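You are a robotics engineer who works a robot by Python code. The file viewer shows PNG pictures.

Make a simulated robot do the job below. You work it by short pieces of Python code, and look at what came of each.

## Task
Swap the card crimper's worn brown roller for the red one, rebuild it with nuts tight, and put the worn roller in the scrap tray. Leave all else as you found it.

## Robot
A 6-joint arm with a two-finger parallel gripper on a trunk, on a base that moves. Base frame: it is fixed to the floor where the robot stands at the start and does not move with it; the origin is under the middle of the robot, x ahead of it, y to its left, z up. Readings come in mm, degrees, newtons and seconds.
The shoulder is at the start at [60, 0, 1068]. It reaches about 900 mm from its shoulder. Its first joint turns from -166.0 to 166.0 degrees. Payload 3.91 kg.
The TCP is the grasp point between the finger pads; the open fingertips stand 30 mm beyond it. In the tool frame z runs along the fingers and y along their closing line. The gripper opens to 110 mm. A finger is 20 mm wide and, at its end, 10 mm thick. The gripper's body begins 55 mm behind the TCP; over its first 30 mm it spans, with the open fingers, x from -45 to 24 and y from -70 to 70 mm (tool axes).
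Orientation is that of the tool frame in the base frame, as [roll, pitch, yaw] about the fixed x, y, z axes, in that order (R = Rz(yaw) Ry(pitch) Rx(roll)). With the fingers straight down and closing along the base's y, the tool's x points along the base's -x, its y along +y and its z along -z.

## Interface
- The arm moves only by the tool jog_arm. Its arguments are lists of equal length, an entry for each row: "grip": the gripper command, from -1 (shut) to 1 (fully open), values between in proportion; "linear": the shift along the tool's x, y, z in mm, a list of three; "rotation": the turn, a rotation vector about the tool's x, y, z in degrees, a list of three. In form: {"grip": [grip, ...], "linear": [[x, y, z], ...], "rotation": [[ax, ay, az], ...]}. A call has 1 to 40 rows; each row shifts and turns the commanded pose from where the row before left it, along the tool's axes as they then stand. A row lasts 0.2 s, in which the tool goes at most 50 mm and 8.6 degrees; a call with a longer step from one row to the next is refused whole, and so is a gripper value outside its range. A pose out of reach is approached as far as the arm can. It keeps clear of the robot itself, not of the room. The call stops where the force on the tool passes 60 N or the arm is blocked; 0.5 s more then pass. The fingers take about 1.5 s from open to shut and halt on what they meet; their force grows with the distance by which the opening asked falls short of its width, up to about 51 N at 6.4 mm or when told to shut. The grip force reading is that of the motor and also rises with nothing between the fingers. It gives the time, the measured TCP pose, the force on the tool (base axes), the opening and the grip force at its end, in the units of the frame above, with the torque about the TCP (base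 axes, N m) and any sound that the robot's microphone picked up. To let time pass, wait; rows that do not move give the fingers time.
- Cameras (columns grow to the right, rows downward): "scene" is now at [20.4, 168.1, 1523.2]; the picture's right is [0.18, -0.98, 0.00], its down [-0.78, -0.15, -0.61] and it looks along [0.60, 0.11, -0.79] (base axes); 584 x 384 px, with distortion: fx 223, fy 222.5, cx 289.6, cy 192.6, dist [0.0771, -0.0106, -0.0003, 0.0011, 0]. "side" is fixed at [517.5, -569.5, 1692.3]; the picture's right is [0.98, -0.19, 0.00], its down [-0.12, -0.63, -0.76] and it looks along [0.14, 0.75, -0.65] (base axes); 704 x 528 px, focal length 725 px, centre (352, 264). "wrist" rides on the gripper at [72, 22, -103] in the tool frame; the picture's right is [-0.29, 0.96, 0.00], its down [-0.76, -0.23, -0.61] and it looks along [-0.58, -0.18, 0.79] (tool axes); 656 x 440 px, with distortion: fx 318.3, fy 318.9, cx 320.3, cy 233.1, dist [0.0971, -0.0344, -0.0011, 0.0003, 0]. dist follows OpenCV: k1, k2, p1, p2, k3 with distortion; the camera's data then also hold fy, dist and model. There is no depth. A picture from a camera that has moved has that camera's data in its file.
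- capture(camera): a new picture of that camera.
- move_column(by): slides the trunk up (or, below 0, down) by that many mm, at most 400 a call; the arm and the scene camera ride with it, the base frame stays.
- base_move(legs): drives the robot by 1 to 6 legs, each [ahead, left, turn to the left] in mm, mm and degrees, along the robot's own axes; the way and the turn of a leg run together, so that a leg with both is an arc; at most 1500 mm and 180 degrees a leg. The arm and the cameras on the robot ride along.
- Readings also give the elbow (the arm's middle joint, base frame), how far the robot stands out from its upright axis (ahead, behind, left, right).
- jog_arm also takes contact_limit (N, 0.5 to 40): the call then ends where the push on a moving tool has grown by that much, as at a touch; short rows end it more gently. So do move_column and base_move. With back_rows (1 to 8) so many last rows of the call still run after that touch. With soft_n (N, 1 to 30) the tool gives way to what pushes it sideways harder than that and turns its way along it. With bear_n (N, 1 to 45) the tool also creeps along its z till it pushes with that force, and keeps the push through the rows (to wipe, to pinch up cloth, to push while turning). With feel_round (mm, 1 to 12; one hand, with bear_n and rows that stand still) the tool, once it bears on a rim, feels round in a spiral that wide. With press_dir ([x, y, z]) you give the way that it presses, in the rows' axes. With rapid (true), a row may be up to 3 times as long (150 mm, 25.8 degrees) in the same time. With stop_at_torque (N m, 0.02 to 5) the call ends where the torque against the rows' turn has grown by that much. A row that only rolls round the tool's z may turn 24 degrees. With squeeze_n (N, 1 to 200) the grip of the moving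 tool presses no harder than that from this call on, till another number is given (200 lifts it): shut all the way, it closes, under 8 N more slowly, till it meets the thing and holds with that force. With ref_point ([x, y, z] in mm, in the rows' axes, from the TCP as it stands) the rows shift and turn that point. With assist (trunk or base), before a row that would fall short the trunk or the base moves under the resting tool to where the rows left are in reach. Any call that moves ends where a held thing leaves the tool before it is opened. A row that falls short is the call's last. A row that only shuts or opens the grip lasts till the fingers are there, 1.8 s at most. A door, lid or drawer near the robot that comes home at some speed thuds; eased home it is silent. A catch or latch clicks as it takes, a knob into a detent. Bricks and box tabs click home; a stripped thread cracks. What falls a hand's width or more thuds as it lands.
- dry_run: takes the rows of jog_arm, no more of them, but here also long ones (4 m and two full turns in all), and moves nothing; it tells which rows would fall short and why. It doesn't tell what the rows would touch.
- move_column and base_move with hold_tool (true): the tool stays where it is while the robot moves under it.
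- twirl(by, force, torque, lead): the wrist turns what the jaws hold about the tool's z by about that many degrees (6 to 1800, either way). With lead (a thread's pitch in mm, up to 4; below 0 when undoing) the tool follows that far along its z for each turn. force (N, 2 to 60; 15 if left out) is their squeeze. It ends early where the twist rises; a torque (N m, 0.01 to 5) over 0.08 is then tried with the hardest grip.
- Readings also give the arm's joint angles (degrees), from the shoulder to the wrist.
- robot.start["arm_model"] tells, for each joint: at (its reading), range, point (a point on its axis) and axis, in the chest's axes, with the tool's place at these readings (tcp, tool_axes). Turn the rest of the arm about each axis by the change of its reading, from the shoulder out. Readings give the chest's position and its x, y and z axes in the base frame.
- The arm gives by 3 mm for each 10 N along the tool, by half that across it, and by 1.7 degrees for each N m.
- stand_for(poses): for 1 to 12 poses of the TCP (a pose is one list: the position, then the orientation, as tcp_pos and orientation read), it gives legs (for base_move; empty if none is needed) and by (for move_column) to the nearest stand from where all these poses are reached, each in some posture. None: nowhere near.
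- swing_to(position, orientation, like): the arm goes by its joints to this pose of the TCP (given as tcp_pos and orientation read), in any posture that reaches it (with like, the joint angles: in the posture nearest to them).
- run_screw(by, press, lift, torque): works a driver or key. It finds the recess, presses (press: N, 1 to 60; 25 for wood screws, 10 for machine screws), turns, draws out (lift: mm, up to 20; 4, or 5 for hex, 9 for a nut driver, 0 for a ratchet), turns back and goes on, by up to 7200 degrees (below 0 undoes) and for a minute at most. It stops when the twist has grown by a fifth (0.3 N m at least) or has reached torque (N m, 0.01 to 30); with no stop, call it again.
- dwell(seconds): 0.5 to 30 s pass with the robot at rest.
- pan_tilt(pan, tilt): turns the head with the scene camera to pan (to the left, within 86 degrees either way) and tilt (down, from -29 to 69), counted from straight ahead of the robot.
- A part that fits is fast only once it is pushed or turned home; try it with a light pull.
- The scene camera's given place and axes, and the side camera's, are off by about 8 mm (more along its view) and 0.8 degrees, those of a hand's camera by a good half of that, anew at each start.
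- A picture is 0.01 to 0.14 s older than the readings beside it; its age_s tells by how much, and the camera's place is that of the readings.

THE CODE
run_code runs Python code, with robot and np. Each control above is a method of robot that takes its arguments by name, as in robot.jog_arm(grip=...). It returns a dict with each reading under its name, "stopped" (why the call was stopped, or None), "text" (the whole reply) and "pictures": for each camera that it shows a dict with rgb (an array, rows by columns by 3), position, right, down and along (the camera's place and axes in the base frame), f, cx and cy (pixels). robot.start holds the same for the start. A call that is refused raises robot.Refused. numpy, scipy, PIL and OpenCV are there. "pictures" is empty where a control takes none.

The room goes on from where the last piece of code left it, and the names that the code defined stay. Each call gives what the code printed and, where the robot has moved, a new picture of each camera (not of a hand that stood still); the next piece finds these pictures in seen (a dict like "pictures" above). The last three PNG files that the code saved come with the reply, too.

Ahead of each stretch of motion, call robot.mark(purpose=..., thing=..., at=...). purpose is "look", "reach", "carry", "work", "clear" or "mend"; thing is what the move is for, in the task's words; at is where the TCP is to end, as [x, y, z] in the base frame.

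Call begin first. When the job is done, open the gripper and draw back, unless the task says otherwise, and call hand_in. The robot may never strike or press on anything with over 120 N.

Request:
begin()

```text
The code runs in /workdir/runs/start0.
time_s: 0.0
tcp_pos: [436.4, -154.5, 1140.8]
orientation: [179.9, 0.0, 180.0]
ft_force: [0.0, -0.3, -0.7]
moment: [0.01, 0.01, 0.05]
width: 109.9
grasp_force: 0.0
joint angles: [22.3, 17.1, 0.0, 81.3, 0.0, 81.6, -22.3]
elbow: [135.1, -28.5, 1426.5]
trunk travel left (down, up): [-508.0, 82.0]
robot x, y, heading: [3.6, 1.8, 0.1]
stands out: [487.0, 296.0, 296.0, 296.0]
chest position: [0.6, 1.0, 1069.0]
chest axes: [[1.0, 0.0, -0.0004], [0.0, 1.0, -0.0002], [0.0004, 0.0002, 1.0]]
head pan, tilt: [10.6, 52.4]
at 0 s; pictures: scene, wrist, side
```

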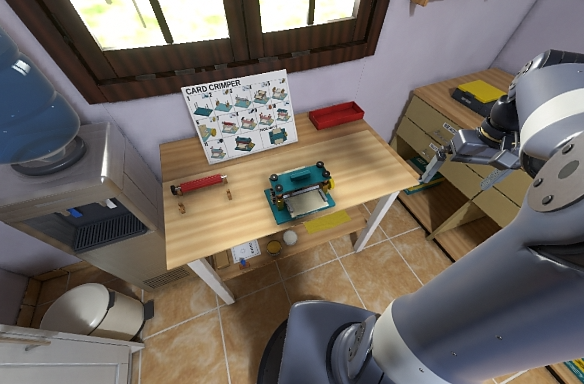

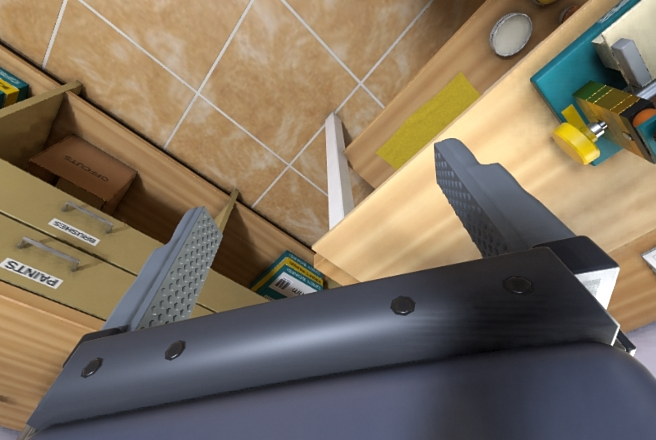

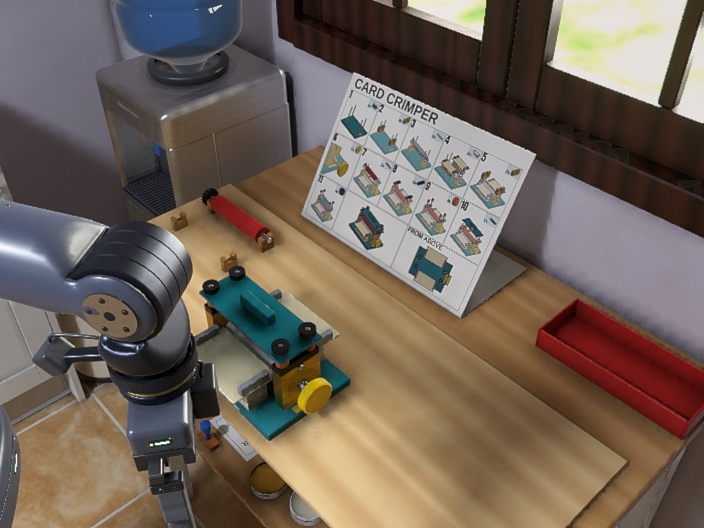

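```python
import numpy as np, cv2
from PIL import Image
print(robot.start.keys())
for k,v in robot.start.items():
    if k not in('pictures','text'): print(k,v)
for c,p in robot.start['pictures'].items():
    print(c,{k:v for k,v in p.items() if k!='rgb'})
def crop(p,box,s,name):
    rgb=p['rgb'] if isinstance(p,dict) else p
    im=Image.fromarray(rgb).crop(box)
    im=im.resize((int(im.width*s),int(im.height*s)),Image.LANCZOS); im.save(name)
P=robot.start['pictures']
crop(P['side'],(290,60,550,330),4.5,'a.png')
crop(P['side'],(150,170,380,450),4.5,'b.png')
crop(P['scene'],(150,60,430,280),4.5,'c.png')
```

```text
dict_keys(['stopped', 'text', 'time_s', 'tcp_pos', 'orientation', 'ft_force', 'moment', 'width', 'grasp_force', 'joint angles', 'elbow', 'trunk travel left (down, up)', 'robot x, y, heading', 'stands out', 'chest position', 'chest axes', 'head pan, tilt', 'pictures', 'arm_model'])
stopped None
time_s 0.0
tcp_pos [436.4, -154.5, 1140.8]
orientation [179.9, 0.0, 180.0]
ft_force [0.0, -0.3, -0.7]
moment [0.01, 0.01, 0.05]
width 109.9
grasp_force 0.0
joint angles [22.3, 17.1, 0.0, 81.3, 0.0, 81.6, -22.3]
elbow [135.1, -28.5, 1426.5]
trunk travel left (down, up) [-508.0, 82.0]
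robot x, y, heading [3.6, 1.8, 0.1]
stands out [487.0, 296.0, 296.0, 296.0]
chest position [0.6, 1.0, 1069.0]
chest axes [[1.0, 0.0, -0.0004], [0.0, 1.0, -0.0002], [0.0004, 0.0002, 1.0]]
head pan, tilt [10.6, 52.4]
arm_model {'at': [22.34, 17.12, 0.0, 81.29, 0.0, 81.59, -22.35], 'range': [[-164.0, 164.0], [-84.0, 118.0], [0.0, 0.0], [2.0, 152.0], [-164.0, 164.0], [-115.0, 115.0], [-172.0, 172.0]], 'point': [[59.6, -0.1, -165.4], [59.5, -0.2, 0.2], [89.2, -12.4, 104.6], [131.9, -30.1, 356.9], [226.3, -68.8, 311.6], [435.4, -154.7, 278.2], [435.4, -154.7, 208.2]], 'axis': [[0.0004, 0.0002, -1.0], [0.3801, 0.9249, 0.0003], [0.0, 0.0, 0.0], [0.3801, 0.9249, 0.0003], [0.9151, -0.376, -0.1459], [0.3801, 0.9249, 0.0002], [0.0005, 0.0001, -1.0]], 'slides': [False, False, False, False, False, False, False], 'tcp': [435.5, -154.7, 73.2], 'tool_axes': [[-1.0, -0.0001, -0.0005], [-0.0001, 1.0, 0.0001], [0.0005, 0.0001, -1.0]]}
scene {'position': array([  20.4,  168.1, 1523.2]), 'right': array([ 1.848e-01, -9.828e-01,  1.000e-04]), 'down': array([-0.7789, -0.1465, -0.6098]), 'along': array([ 0.5993,  0.1126, -0.7926]), 'f': 223.0, 'cx': 289.6, 'cy': 192.6, 'fy': 222.5, 'dist': array([ 0.0771, -0.0106, -0.0003,  0.0011,  0.    ]), 'model': 'radial', 'age_s': 0.045}
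wrist {'position': array([ 363.9, -133.1, 1243. ]), 'right': array([0.2891, 0.9573, 0.0011]), 'down': array([ 0.7596, -0.2301,  0.6082]), 'along': array([ 0.5825, -0.175 , -0.7937]), 'f': 318.3, 'cx': 320.3, 'cy': 233.1, 'fy': 318.9, 'dist': array([ 0.0971, -0.0344, -0.0011,  0.0003,  0.    ]), 'model': 'radial', 'age_s': 0.028}
side {'position': array([ 517.5, -569.5, 1692.3]), 'right': array([ 0.9826, -0.1859,  0.    ]), 'down': array([-0.12  , -0.634 , -0.7639]), 'along': array([ 0.142 ,  0.7506, -0.6453]), 'f': 725.3, 'cx': 352.0, 'cy': 264.0, 'age_s': 0.043}
at 0 s; pictures: a.png, b.png, c.png
```

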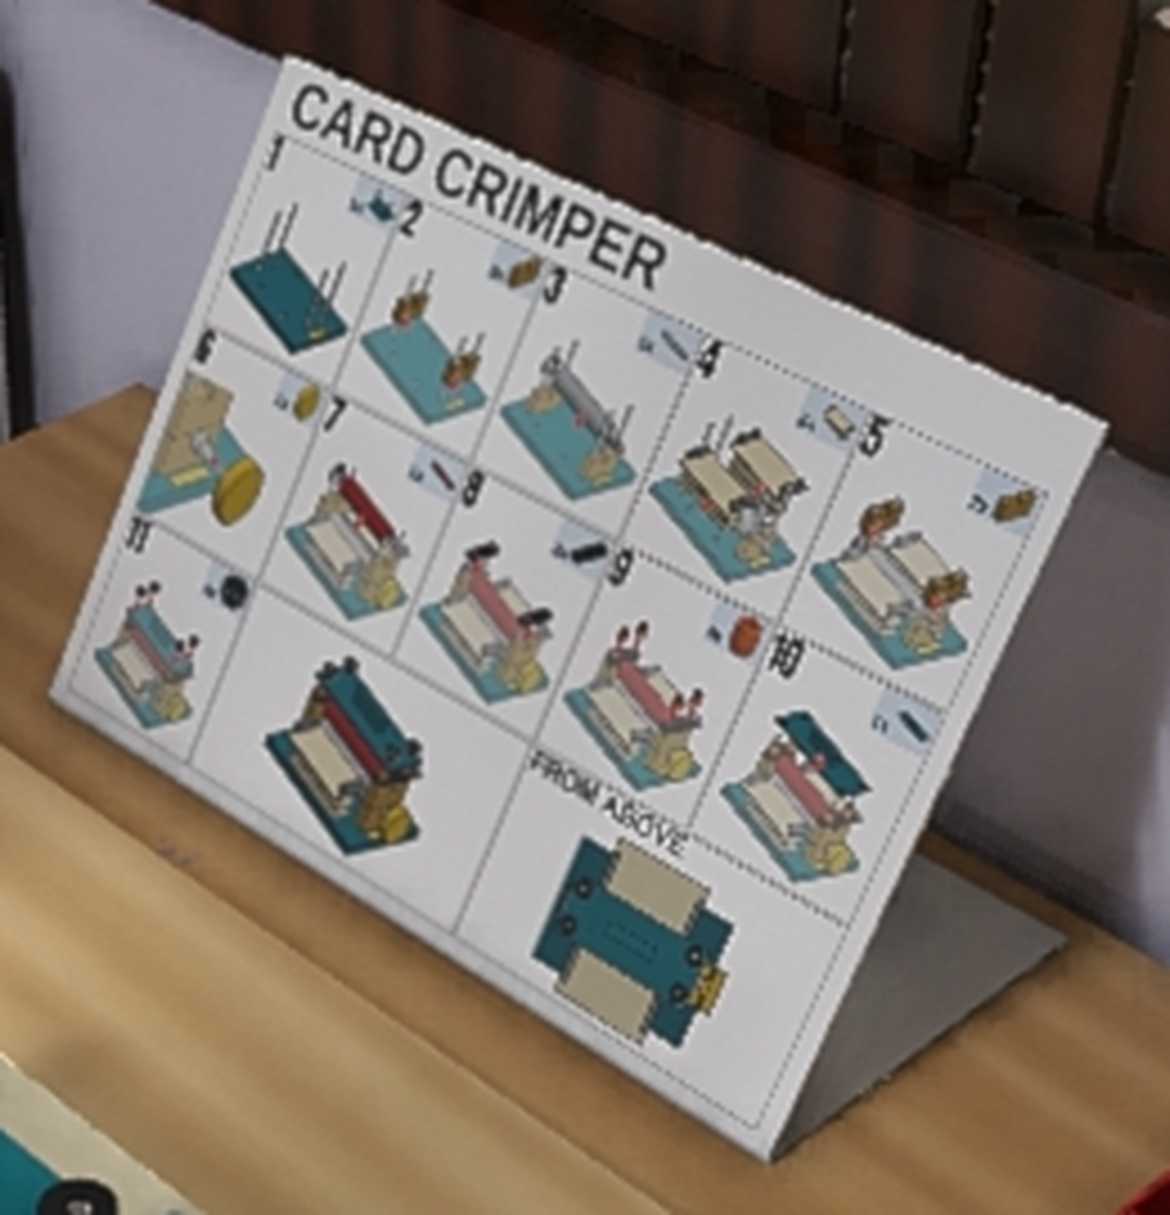

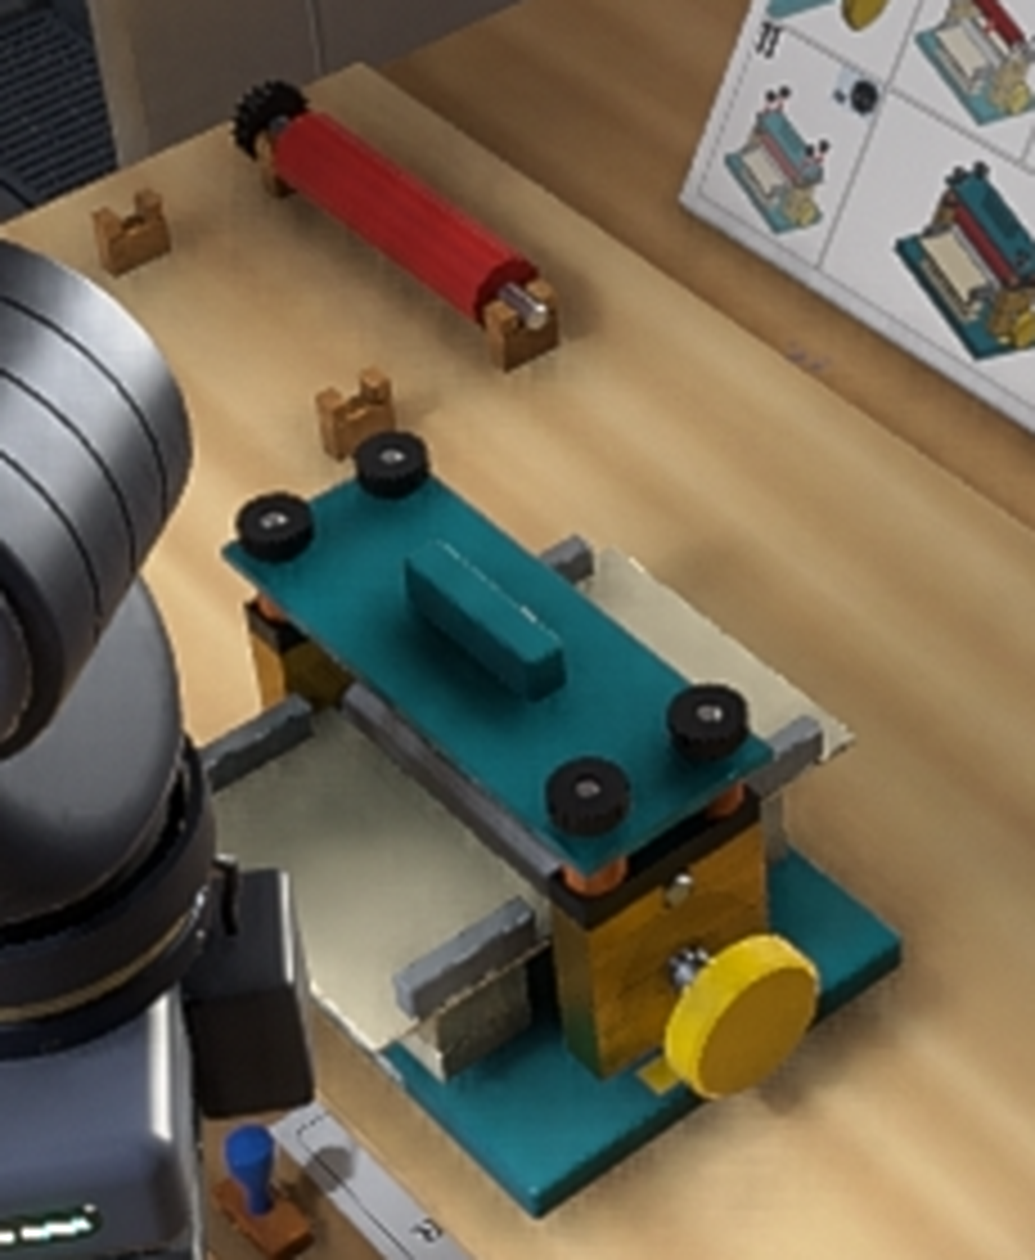

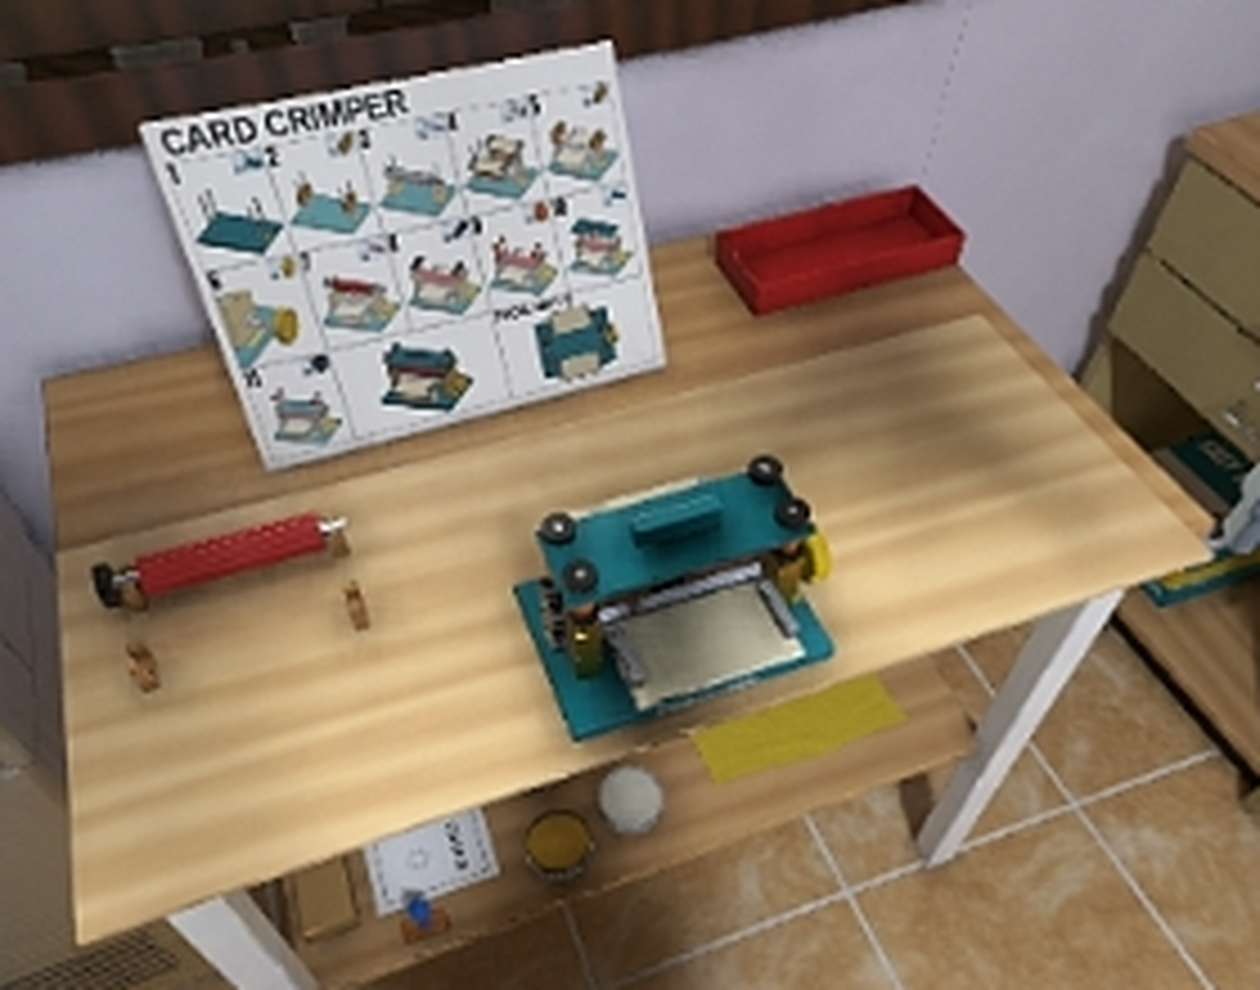

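```python
from scipy.spatial.transform import Rotation as Rot
def K_of(p):
    return np.array([[p['f'],0,p['cx']],[0,p.get('fy',p['f']),p['cy']],[0,0,1.]]), np.array(p.get('dist',np.zeros(5)),float)
def Rc(p):
    R=np.array([p['right'],p['down'],p['along']],float)
    u,s,vt=np.linalg.svd(R); return u@vt
def ray(p,uv):
    K,d=K_of(p)
    x=cv2.undistortPointsIter(np.array([[uv]],float),K,d,None,None,(3,50,1e-9))[0,0]
    v=Rc(p).T@np.array([x[0],x[1],1.]); return np.array(p['position'],float),v/np.linalg.norm(v)
def proj(p,X):
    K,d=K_of(p); X=np.atleast_2d(np.array(X,float))
    Y=(X-p['position'])@Rc(p).T
    uv,_=cv2.projectPoints(Y,np.zeros(3),np.zeros(3),K,d); return uv[:,0,:]
def tri(obs):
    A=np.zeros((3,3));b=np.zeros(3);rs=[]
    for p,uv in obs:
        o,v=ray(p,uv);M=np.eye(3)-np.outer(v,v);A+=M;b+=M@o;rs.append((o,M))
    X=np.linalg.solve(A,b); return X,[round(float(np.linalg.norm(M@(X-o))),1) for o,M in rs]
def onz(p,uv,z):
    o,v=ray(p,uv); return o+v*(z-o[2])/v[2]
np.set_printoptions(precision=1,suppress=True)
sb=lambda x,y:(150+x/4.5-.5,170+y/4.5-.5)
sc=lambda x,y:(150+x/4.5-.5,60+y/4.5-.5)
sa=lambda x,y:(290+x/4.5-.5,60+y/4.5-.5)
pts={'nutNL':(sb(274,520),sc(580,575)),'nutFL':(sb(392,457),sc(557,526)),'nutNR':(sb(588,790),sc(793,511)),'nutFR':(sb(708,714),sc(765,468)),
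'baseNR':(sb(537,1195),sc(832,648)),'redend':(sb(537,315),sc(345,523)),'sheetBL':(sa(50,695),sc(268,470)),'sheetBR':(sa(768,1160),sc(665,366)),'sheetTL':(sa(286,57),sc(139,124)),'sheetTR':(sa(1106,427),sc(611,41)),
'boardFR':((627,462),sc(982,315)),'boardFL':(sb(360,63),sc(57,551))}
for k,(a,b) in pts.items():
    print(k,*tri([(P['side'],a),(P['scene'],b)]))
```

```text
nutNL [461.  286.2 953.9] [4.5, 4.5]
nutFL [503.  312.7 954.2] [5.4, 5.4]
nutNR [551.9 140.2 954.5] [4.4, 4.4]
nutFR [593.  165.9 955.1] [4.6, 4.6]
baseNR [522.2  88.1 826.4] [5.2, 5.2]
redend [566.8 529.3 841.3] [6.4, 6.4]
sheetBL [641.4 641.1 812.1] [7.3, 7.3]
sheetBR [873.9 288.2 809.7] [5.6, 5.6]
sheetTL [ 764.9  720.7 1077.3] [7.3, 7.3]
sheetTR [ 997.2  368.5 1077. ] [5.6, 5.6]
boardFR [1016.7  -44.4  814.5] [4.3, 4.3]
boardFL [504.7 777.5 815.9] [8.8, 8.8]
at 0 s; pictures: none, as the robot has not moved
```

```python
S=P['scene'];D=P['side']
for k,uv in {'boardNL':sc(78,942),'boardNR':sc(1215,556),'tableFL':sc(42,380),'crad1':sc(146,690),'crad2':sc(360,627),'crad3':sc(135,610),'crad4':sc(342,553),'baseNL':sc(575,741),'traybotNL':sc(755,314),'traybotNR':sc(957,262)}.items():
    print(k,onz(S,uv,813))
print('tray',tri([(D,(538,331)),(S,sc(752,288))]),tri([(D,(578,299)),(S,sc(717,232))]),tri([(D,(688,420)),(S,sc(966,236))]))
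for k,uv in {'crad1':sb(135,255),'crad2':sb(357,440),'crad4':sb(525,350),'trayNL':(537,346),'trayNR':(684,438)}.items(): print(k,onz(D,uv,813))
for k,uv in {'legL':(233,303),'legR':(357,251)}.items(): print(k,onz(S,uv,0))
print(robot.start['text'])
```

```text
boardNL [191.9 589.3 813. ]
boardNR [ 702.5 -238.7  813. ]
tableFL [727.2 924.5 813. ]
crad1 [390.7 643.  813. ]
crad2 [483.6 494.6 813. ]
crad3 [465.6 691.1 813. ]
crad4 [560.9 539.8 813. ]
baseNL [407.2 286.1 813. ]
traybotNL [984.4 205.9 813. ]
traybotNR [1121.8  -16.1  813. ]
tray (array([981.2, 208.3, 839.3]), [8.7, 8.7]) (array([1073.3,  261.2,  845.3]), [7.1, 7.1]) (array([1114.8,  -17.3,  848.9]), [2.1, 2.1])
crad1 [393.4 632.9 813. ]
crad2 [483.1 486.8 813. ]
crad4 [557.4 533.3 813. ]
trayNL [973.  189.4 813. ]
trayNR [1114.9  -24.7  813. ]
legL [264.9 568.1   0. ]
legR [ 745.3 -182.2    0. ]
time_s: 0.0
tcp_pos: [436.4, -154.5, 1140.8]
orientation: [179.9, 0.0, 180.0]
ft_force: [0.0, -0.3, -0.7]
moment: [0.01, 0.01, 0.05]
width: 109.9
grasp_force: 0.0
joint angles: [22.3, 17.1, 0.0, 81.3, 0.0, 81.6, -22.3]
elbow: [135.1, -28.5, 1426.5]
trunk travel left (down, up): [-508.0, 82.0]
robot x, y, heading: [3.6, 1.8, 0.1]
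stands out: [487.0, 296.0, 296.0, 296.0]
chest position: [0.6, 1.0, 1069.0]
chest axes: [[1.0, 0.0, -0.0004], [0.0, 1.0, -0.0002], [0.0004, 0.0002, 1.0]]
head pan, tilt: [10.6, 52.4]
at 0 s; pictures: none, as the robot has not moved
```

```python
TH=32.0
def T2B(u,v,z,th=None):
    a=np.radians(TH if th is None else th); return np.array([u*np.cos(a)-v*np.sin(a),u*np.sin(a)+v*np.cos(a),z])
def B2T(X):
    a=np.radians(TH); X=np.array(X,float); return np.array([X[0]*np.cos(a)+X[1]*np.sin(a),-X[0]*np.sin(a)+X[1]*np.cos(a),X[2]])
for k,uv in {'cab1':(428,237),'cab2':(470,283),'cab0':(398,197),'cabR':(565,375),'bin':(152,310),'legL':(233,303),'legR':(357,251),'base':(283,318),'base2':(262,360)}.items(): print(k,B2T(onz(S,uv,0)))
def Rtool(psi,tilt=0):
    # psi: heading of the tool's -x; tilt: fingers lean toward +u (deg)
    R=Rot.from_euler('xyz',[180,0,180+psi],degrees=True)
    vax=T2B(0,1,0)
    return Rot.from_rotvec(-np.radians(tilt)*vax)*R
def pose(X,R): return list(map(float,X))+list(map(float,R.as_euler('xyz',degrees=True)))
print(Rtool(122,30).as_matrix())
for tr,tt in [(0,30),(20,35),(30,45),(30,55)]:
    poses=[pose(T2B(542,0,1010),Rtool(32)),pose(T2B(542,-175,1010),Rtool(32)),pose(T2B(759,247,865),Rtool(122,tr)),pose(T2B(980,-476,865),Rtool(-58,tt))]
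    r=robot.stand_for(poses=poses); print(tr,tt,r['text'])
crop(S,(230,190,584,384),3,'a.png')
```

```text
cab1 [  450.4 -1083.9     0. ]
cab2 [  111.3 -1091.8     0. ]
cab0 [  825.5 -1119.8     0. ]
cabR [ -365.2 -1148.7     0. ]
bin [672.9 790.7   0. ]
legL [525.7 341.4   0. ]
legR [ 535.5 -549.5    0. ]
base [337.7  83.6   0. ]
base2 [200.5 253.5   0. ]
[[ 0.5 -0.7  0.4]
 [-0.8 -0.5  0.3]
 [-0.  -0.5 -0.9]]
0 30 legs: [[450.0, 0.0, 0.0]]
by: -200.0
20 35 legs: [[375.0, 0.0, 0.0]]
by: -200.0
30 45 legs: [[375.0, 0.0, 0.0]]
by: -200.0
30 55 legs: [[300.0, 75.0, 0.0]]
by: -200.0
at 0 s; pictures: scene, wrist, side, a.png
```

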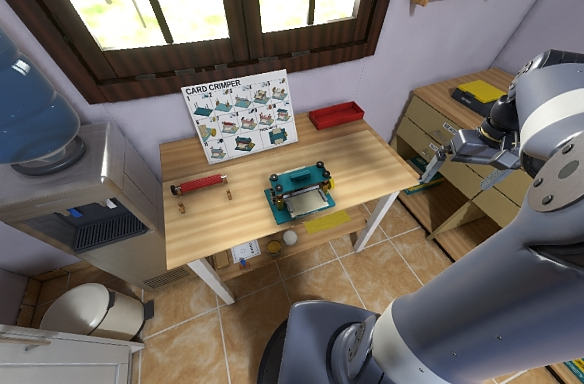

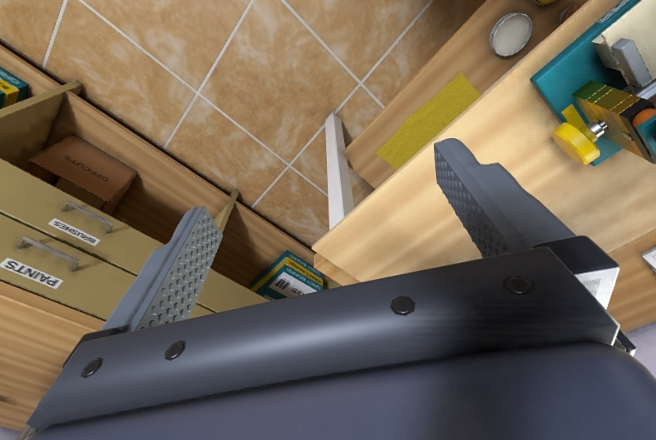

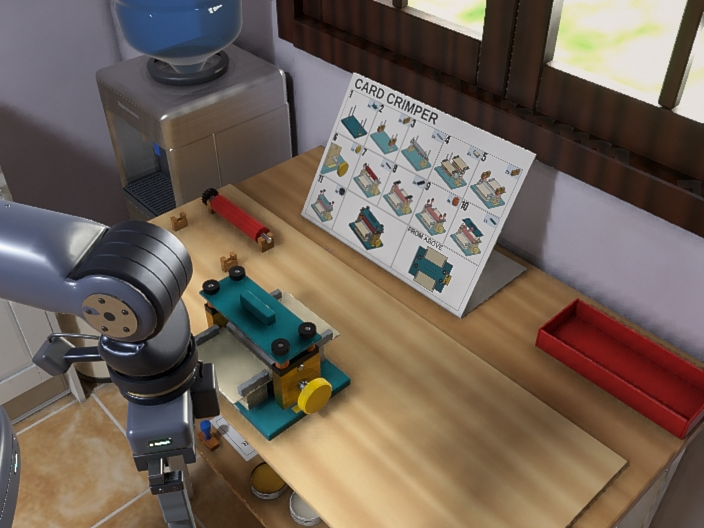

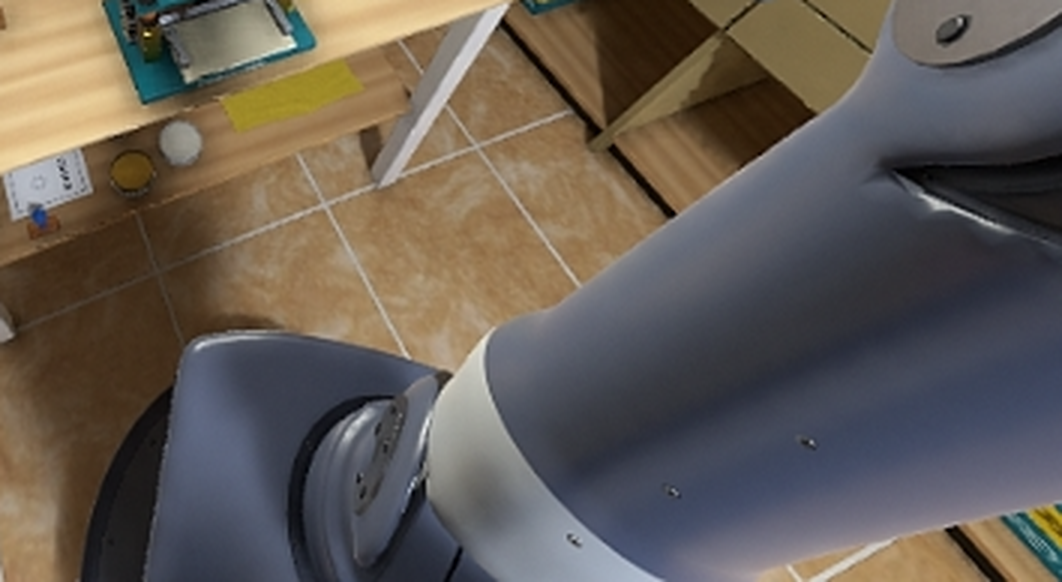

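```python
W=P['wrist']
for k,(a,b) in {'lid':((510,34),sc(631,797)),'cloth1':((461,72),sc(722,783)),'cloth2':((377,152),sc(905,715)),'baseNR':((531,79),sc(832,648)),'boardNR':((312,247),sc(1215,556))}.items():
    X,e=tri([(W,a),(S,b)]); print(k,B2T(X),e)
X,e=tri([(W,(510,34)),(S,sc(631,797))]); zs=X[2]-15
for uv in [sc(330,985),sc(650,870),sc(965,755)]: print('shelf edge',B2T(onz(S,uv,zs)),B2T(onz(S,uv,zs+40)))
for z in (820,860,900): print('platform',onz(S,(295,303),z),onz(S,(370,314),z))
AM=robot.start['arm_model']
def fk(q):
    R=np.eye(3);t=np.zeros(3)
    for i in range(7):
        ax=np.array(AM['axis'][i]); 
        if np.linalg.norm(ax)<.1: continue
        Ri=Rot.from_rotvec(ax/np.linalg.norm(ax)*np.radians(q[i]-AM['at'][i])).as_matrix(); p=np.array(AM['point'][i])
        t=t+R@(p-Ri@p); R=R@Ri
    return R@np.array(AM['tcp'])+t, R@np.array(AM['tool_axes']).T
from scipy.optimize import least_squares
def ik(X,R,chest,head,q0=None):
    Rz=Rot.from_euler('z',head,degrees=True).as_matrix()
    Xc=Rz.T@(np.array(X)-chest); Rcc=Rz.T@R.as_matrix()
    idx=[0,1,3,4,5,6]; rg=np.array(AM['range'])[idx]
    def f(x):
        q=np.zeros(7);q[idx]=x;p,r=fk(q)
        return np.r_[p-Xc,200*Rot.from_matrix(r@Rcc.T).as_rotvec()]
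    if q0 is None:
        az=np.degrees(np.arctan2(Xc[1],Xc[0]-60)); ps=np.degrees(np.arctan2(-Rcc[1,0],-Rcc[0,0]))
        x0=np.array([-az,30,80,0,70,np.clip((az-ps+180)%360-180,-170,170)])
    else: x0=np.array(q0)[idx]
    s=least_squares(f,x0,bounds=(rg[:,0],rg[:,1])); return s.x,round(float(np.linalg.norm(s.fun)),1)
ch=T2B(190,-245,1069)
for nm,X,R in [('NR',T2B(542,-175,975),Rtool(32)),('NL',T2B(542,0,975),Rtool(32)),('red',T2B(750,247,862),Rtool(122,20)),('red',T2B(750,247,862),Rtool(-58,20)),('red up',T2B(750,247,920),Rtool(-58,20)),('tray',T2B(980,-476,858),Rtool(122,25)),('tray',T2B(980,-476,858),Rtool(-58,28)),('tray up',T2B(970,-476,920),Rtool(-58,28)),('lay',T2B(560,-350,845),Rtool(32))]:
    print(nm,*ik(X,R,ch,32))
```

```text
lid [660.  -87.4 314.5] [4.8, 4.8]
cloth1 [ 638.7 -207.5  314.2] [1.7, 1.7]
cloth2 [ 647.1 -496.5  294.9] [5.5, 5.5]
baseNR [ 501.2 -210.4  807.3] [4.2, 4.2]
boardNR [ 486.6 -611.4  775.2] [1.8, 1.8]
shelf edge [578.6 325.3 299.5] [563.2 319.  339.5]
shelf edge [569.5 -75.9 299.5] [554.4 -69.1 339.5]
shelf edge [ 567.3 -537.2  299.5] [ 552.3 -515.3  339.5]
platform [164.8 179.7 820. ] [178.7 -26.5 820. ]
platform [156.6 179.1 860. ] [169.7 -15.4 860. ]
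platform [148.3 178.4 900. ] [160.7  -4.3 900. ]
NR [-13.5  16.  116.1  -0.   48.   13.5] 0.0
NL [-40.   26.2 101.4   0.   52.4  40. ] 0.0
red [-48.8  75.4  33.1 -17.4  59.2 -33.8] 0.0
red [-48.8  75.5  33.1 -17.4  59.2 146.2] 0.0
red up [-48.8  70.7  32.5 -16.6  64.4 144.4] 0.0
tray [  19.7   84.3   16.3    9.9   56.1 -113.6] 0.0
tray [20.  82.  22.1 12.1 50.  64.4] 0.0
tray up [20.3 74.3 27.2 11.8 52.7 64.7] 0.0
lay [ 18.7  40.2 114.6  -0.   25.2 -18.6] 0.0
at 0 s; pictures: none, as the robot has not moved
```

```python
LOG=[]
def show(r):
    print('t',r['time_s'],'stop',r['stopped'],'| T',B2T(r['tcp_pos']),'ori',r['orientation'],'F',r['ft_force'],'M',r['moment'],'w',r['width'],'gf',r['grasp_force'],'q',r['joint angles'])
tgt=T2B(195,-245,0)[:2]-np.array([3.6,1.8]); th=np.radians(32)
d=Rot.from_euler('z',-th/2).apply([*tgt,0])[:2]*(th/2)/np.sin(th/2); print(d)
robot.mark(purpose='reach',thing='card crimper',at=[float(x) for x in T2B(195+433,-245-156,1141)])
r=robot.base_move(legs=[[float(d[0]),float(d[1]),32.0]]); print(r['text']); print(B2T([*r['robot x, y, heading'][:2],0]))
```

```text
[ 254.3 -184.9]
time_s: 2.3
tcp_pos: [746.0, -7.5, 1141.1]
orientation: [-180.0, -0.1, -148.3]
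ft_force: [-0.7, -0.3, 0.8]
moment: [-0.01, -0.02, -0.02]
width: 109.9
grasp_force: 0.1
joint angles: [22.3, 17.2, 0.0, 81.2, 0.0, 81.6, -22.3]
elbow: [421.7, -62.9, 1425.1]
trunk travel left (down, up): [-508.0, 82.0]
robot x, y, heading: [292.8, -106.3, 31.7]
stands out: [487.0, 296.0, 296.0, 296.0]
chest position: [293.5, -107.9, 1068.5]
chest axes: [[0.8495, 0.5277, -0.0005], [-0.5277, 0.8495, -0.0001], [0.0004, 0.0004, 1.0]]
head pan, tilt: [10.6, 52.4]
[ 192.  -245.3    0. ]
at 2 s; pictures: scene, wrist, side
```

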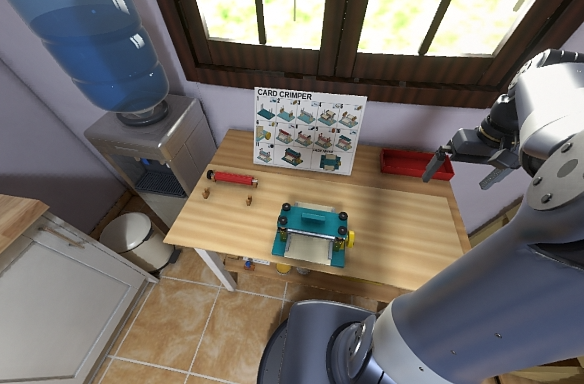

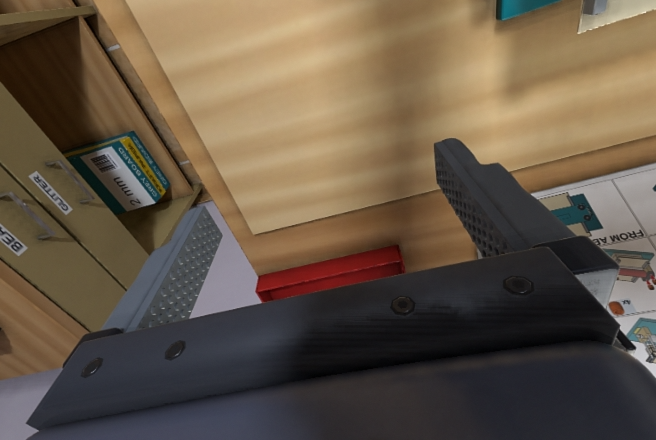

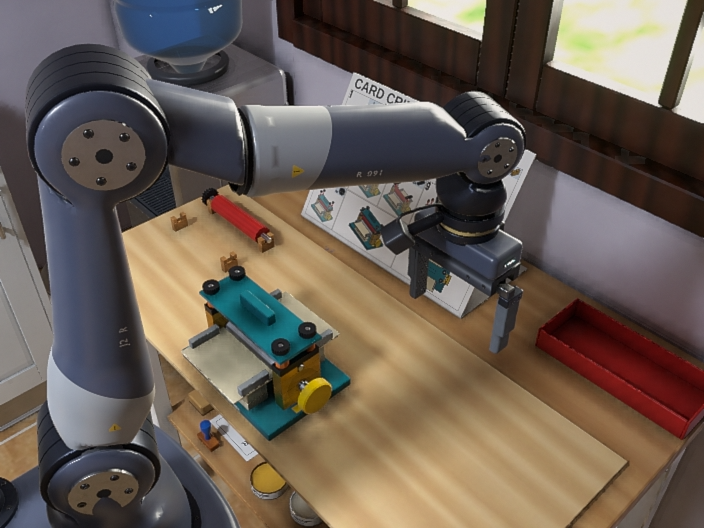

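```python
P1=dict(seen)
def avg(cam,n=6):
    ps=[robot.capture(camera=cam)['pictures'][cam] for _ in range(n)]
    p=dict(ps[0]); p['rgb']=np.mean([q['rgb'].astype(float) for q in ps],0).round().astype(np.uint8); return p
S1=avg('scene');D1=avg('side')
crop(S1,(260,190,370,280),10,'a.png')
crop(D1,(175,255,365,445),6,'b.png')
crop(S1,(245,80,375,185),9,'c.png')
print({k:v for k,v in S1.items() if k!='rgb'})
```

```text
{'position': array([ 221.9,   46.2, 1523.2]), 'right': array([ 0.7, -0.7,  0. ]), 'down': array([-0.6, -0.5, -0.6]), 'along': array([ 0.4,  0.4, -0.8]), 'f': 223.0, 'cx': 289.6, 'cy': 192.6, 'fy': 222.5, 'dist': array([ 0.1, -0. , -0. ,  0. ,  0. ]), 'model': 'radial', 'age_s': 0.031}
at 2 s; pictures: a.png, b.png, c.png
```

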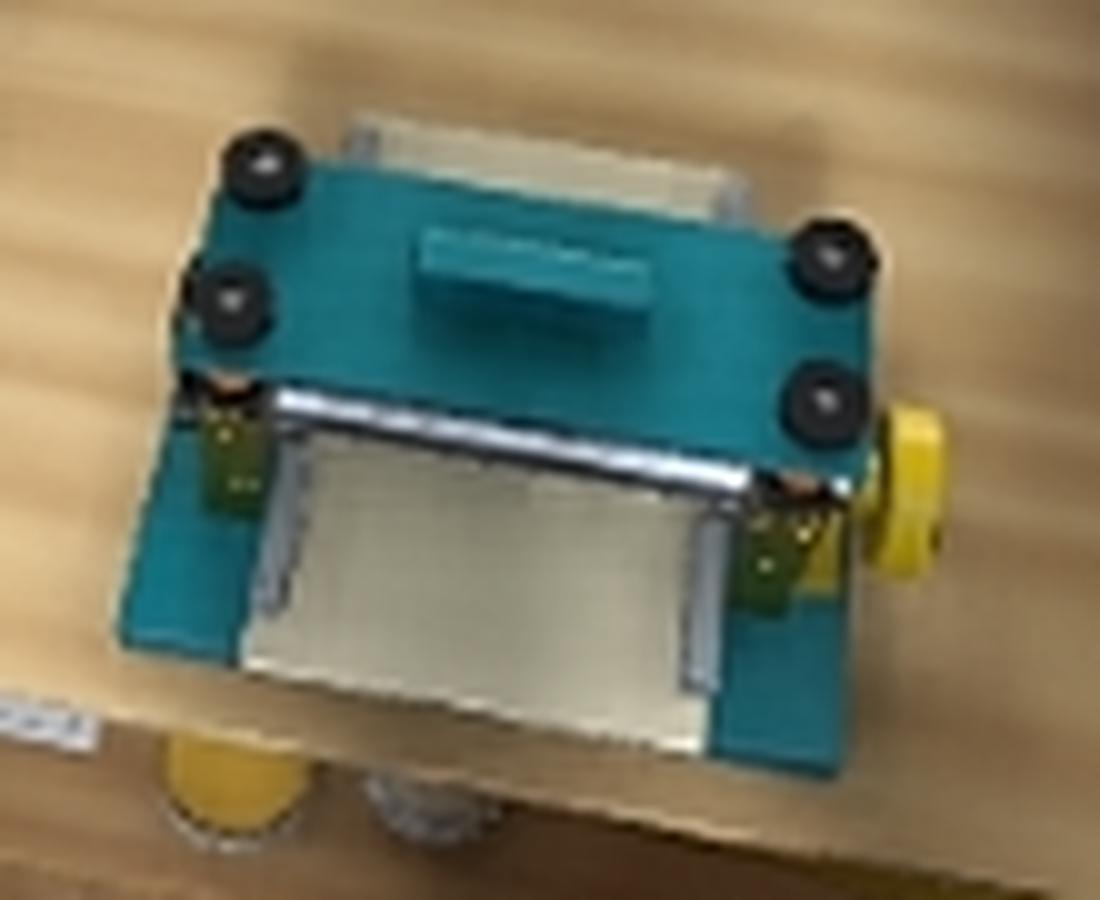

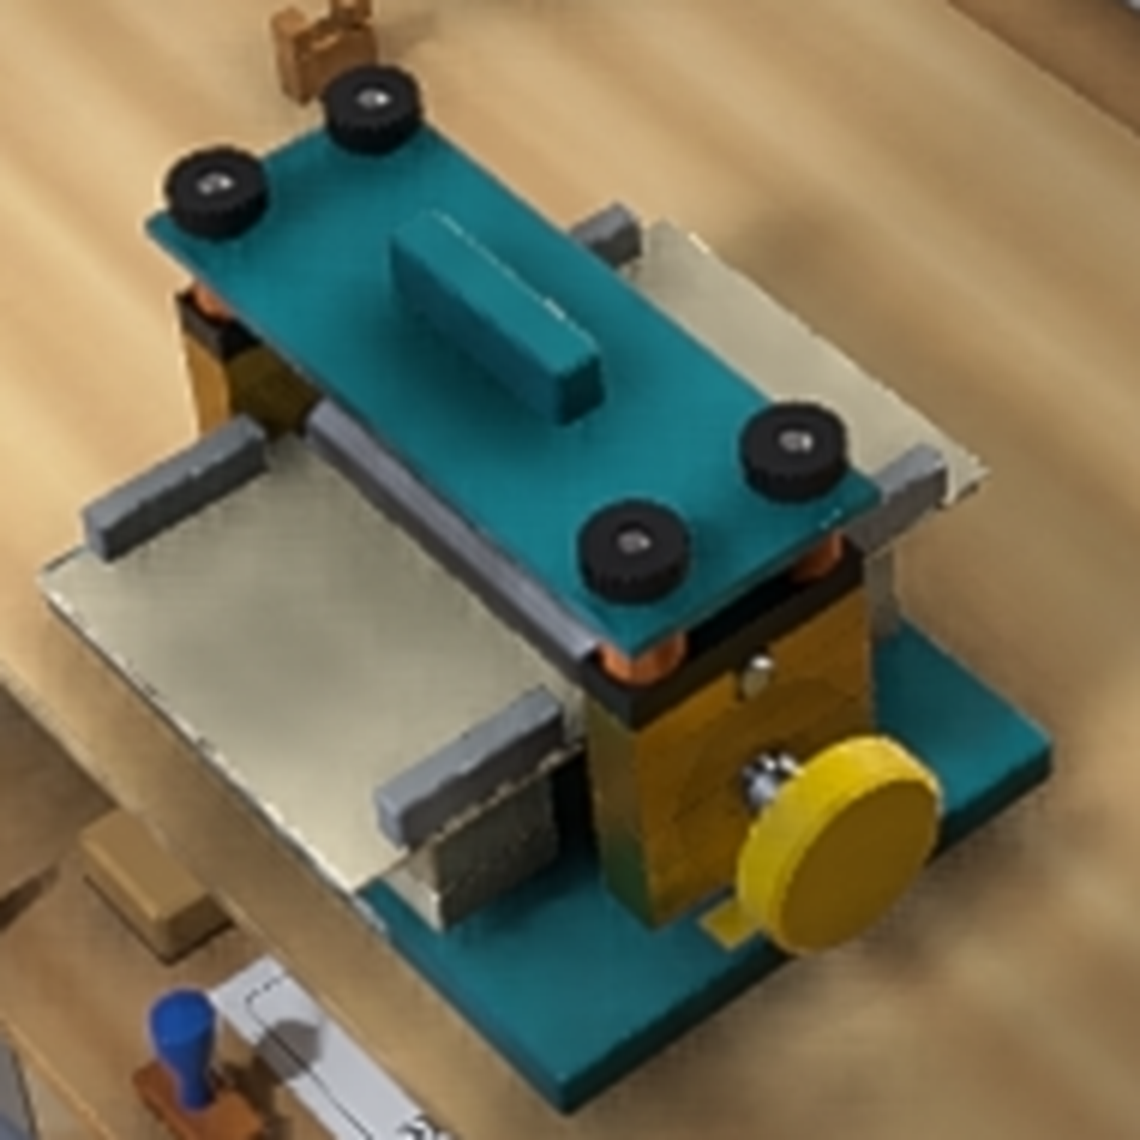

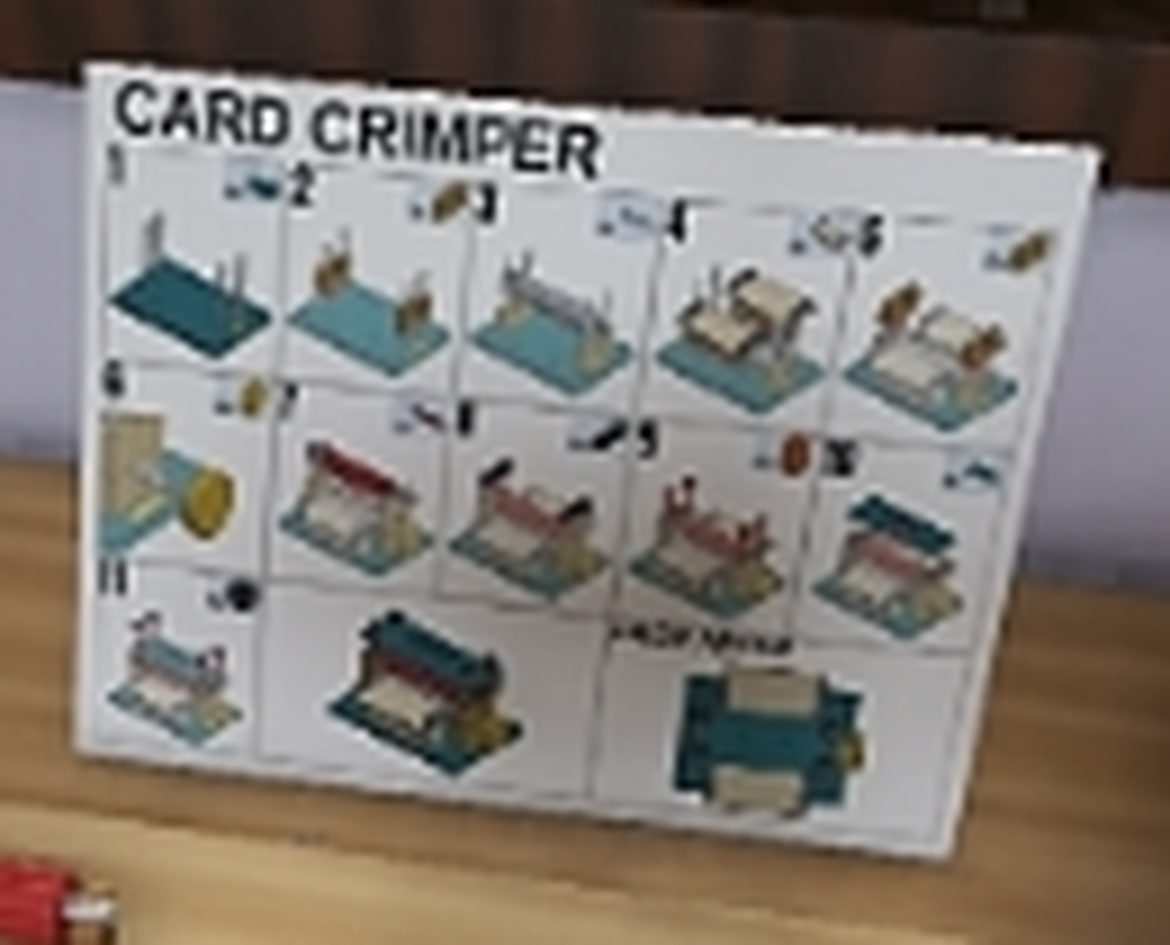

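```python
from scipy.spatial.transform import Slerp
ST={'r':r,'grip':1.0}
VIEWS={}
def cur():
    r=ST['r']; return np.array(r['tcp_pos'],float),Rot.from_euler('xyz',r['orientation'],degrees=True)
def g_of(w): return float(np.clip(-1+2*w/110,-1,1))
def plan(wps,start=None,v=45.,w=8.,acc=14.,rnd=25.,vend=None):
    """wps: list of (X, R or None, grip or None). Rounded path -> list of (X,R,grip) one per row"""
    X0,R0=start if start is not None else cur(); G=[ST['grip']];Xs=[X0];Rs=[R0]
    for X,R,g in wps:
        Xs.append(np.array(X,float));Rs.append(R if R is not None else Rs[-1]);G.append(G[-1] if g is None else g)
    L=[0.]
    for i in range(1,len(Xs)):
        L.append(L[-1]+max(np.linalg.norm(Xs[i]-Xs[i-1]),np.degrees((Rs[i]*Rs[i-1].inv()).magnitude())*v/w,1e-3))
    L=np.array(L);Xs=np.array(Xs);sl=Slerp(L,Rot.concatenate(Rs))
    lin=lambda s:np.array([np.interp(s,L,Xs[:,k]) for k in range(3)])
    def pos(s):
        for i in range(1,len(L)-1):
            a=min(rnd,.5*(L[i]-L[i-1]),.5*(L[i+1]-L[i]))
            if a>0 and abs(s-L[i])<a:
                t=(s-L[i]+a)/(2*a); return (1-t)**2*lin(L[i]-a)+2*t*(1-t)*Xs[i]+t*t*lin(L[i]+a)
        return lin(s)
    n=1
    while True:
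        st=np.array([min(v,acc*(i+1),(vend or acc)+acc*(n-i-1)) for i in range(n)])
        if st.sum()>=L[-1]: break
        n+=1
    ss=np.minimum(np.cumsum(st)*L[-1]/st.sum(),L[-1])
    return [(pos(s),sl(s),float(np.interp(s,L,G))) for s in ss],(X0,R0)
def rows_of(seq,start):
    X,R=start;lin=[];rot=[];gr=[]
    for X1,R1,g in seq:
        lin.append([float(a) for a in R.inv().apply(X1-X)]);rot.append([float(a) for a in np.degrees((R.inv()*R1).as_rotvec())]);gr.append(g);X,R=X1,R1
    return dict(grip=gr,linear=lin,rotation=rot)
def jog(rows,quiet=False,**kw):
    r=robot.jog_arm(**rows,**kw); ST['r']=r; ST['grip']=rows['grip'][-1]; LOG.append(r['text'])
    if not quiet: show(r)
    return r
def go(wps,v=45.,w=8.,acc=14.,rnd=25.,vend=None,start=None,**kw):
    seq,st=plan(wps,start,v,w,acc,rnd,vend); rows=rows_of(seq,st); assert len(seq)<=40,len(seq)
    return jog(rows,**kw)
def mark(p,t,X): robot.mark(purpose=p,thing=t,at=[round(float(x),1) for x in X])
def snap(name,n=3):
    p=avg('wrist',n); p['X'],p['R']=cur(); p['w']=ST['r']['width']; VIEWS[name]=p; return p
s10=lambda x,y:(260+x/10-.5,190+y/10-.5); s6=lambda x,y:(175+x/6-.5,255+y/6-.5)
N0={'NL':[(D1,s6(215,185)),(S1,s10(231,299)),(S,sc(580,575))],'FL':[(D1,s6(374,99)),(S1,s10(266,164)),(S,sc(557,526))],'NR':[(D1,s6(634,541)),(S1,s10(827,399)),(S,sc(793,511))],'FR':[(D1,s6(796,440)),(S1,s10(832,257)),(S,sc(765,468))]}
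for k,o in N0.items():
    X,e=tri(o); print(k,B2T(X),e,B2T(tri(o[1:])[0]))
X=T2B(543,-174,1050); mark('reach','near right nut',X)
r=go([(X,Rtool(32),g_of(46))]); print(r['text'])
p=snap('h0'); crop(p,(0,0,656,440),2,'a.png')
```

```text
NL [542.6   0.5 953. ] [4.9, 3.2, 5.3] [533.6   1.9 970.4]
FL [592.3   0.3 953.4] [5.0, 2.7, 6.0] [582.9   1.6 969.5]
NR [ 542.1 -171.9  953.9] [3.7, 2.6, 5.0] [ 533.2 -166.2  970.4]
FR [ 590.9 -171.9  953.8] [3.6, 3.1, 5.4] [ 578.9 -165.4  972.4]
t 4.7 stop None | T [ 541.3 -174.3 1050.2] ori [-179.9, 0.0, -148.0] F [0.6, 0.3, -0.6] M [0.04, 0.0, -0.03] w 46.4 gf 0.1 q [-14.4, 6.5, 0.0, 110.3, -0.1, 63.2, 14.2]
time_s: 4.7
tcp_pos: [551.4, 139.0, 1050.2]
orientation: [-179.9, 0.0, -148.0]
ft_force: [0.6, 0.3, -0.6]
moment: [0.04, 0.0, -0.03]
width: 46.4
grasp_force: 0.1
joint angles: [-14.4, 6.5, 0.0, 110.3, -0.1, 63.2, 14.2]
elbow: [352.1, -69.5, 1432.3]
joints allow a turn about the tool's z of: [150.0, -180.0]
trunk travel left (down, up): [-508.0, 82.0]
robot x, y, heading: [292.8, -106.3, 31.7]
stands out: [398.0, 296.0, 296.0, 296.0]
chest position: [293.2, -106.6, 1067.6]
chest axes: [[0.8497, 0.5273, -0.0002], [-0.5273, 0.8497, -0.0006], [-0.0001, 0.0006, 1.0]]
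head pan, tilt: [10.6, 52.4]
at 5 s; pictures: scene, wrist, side, a.png
```

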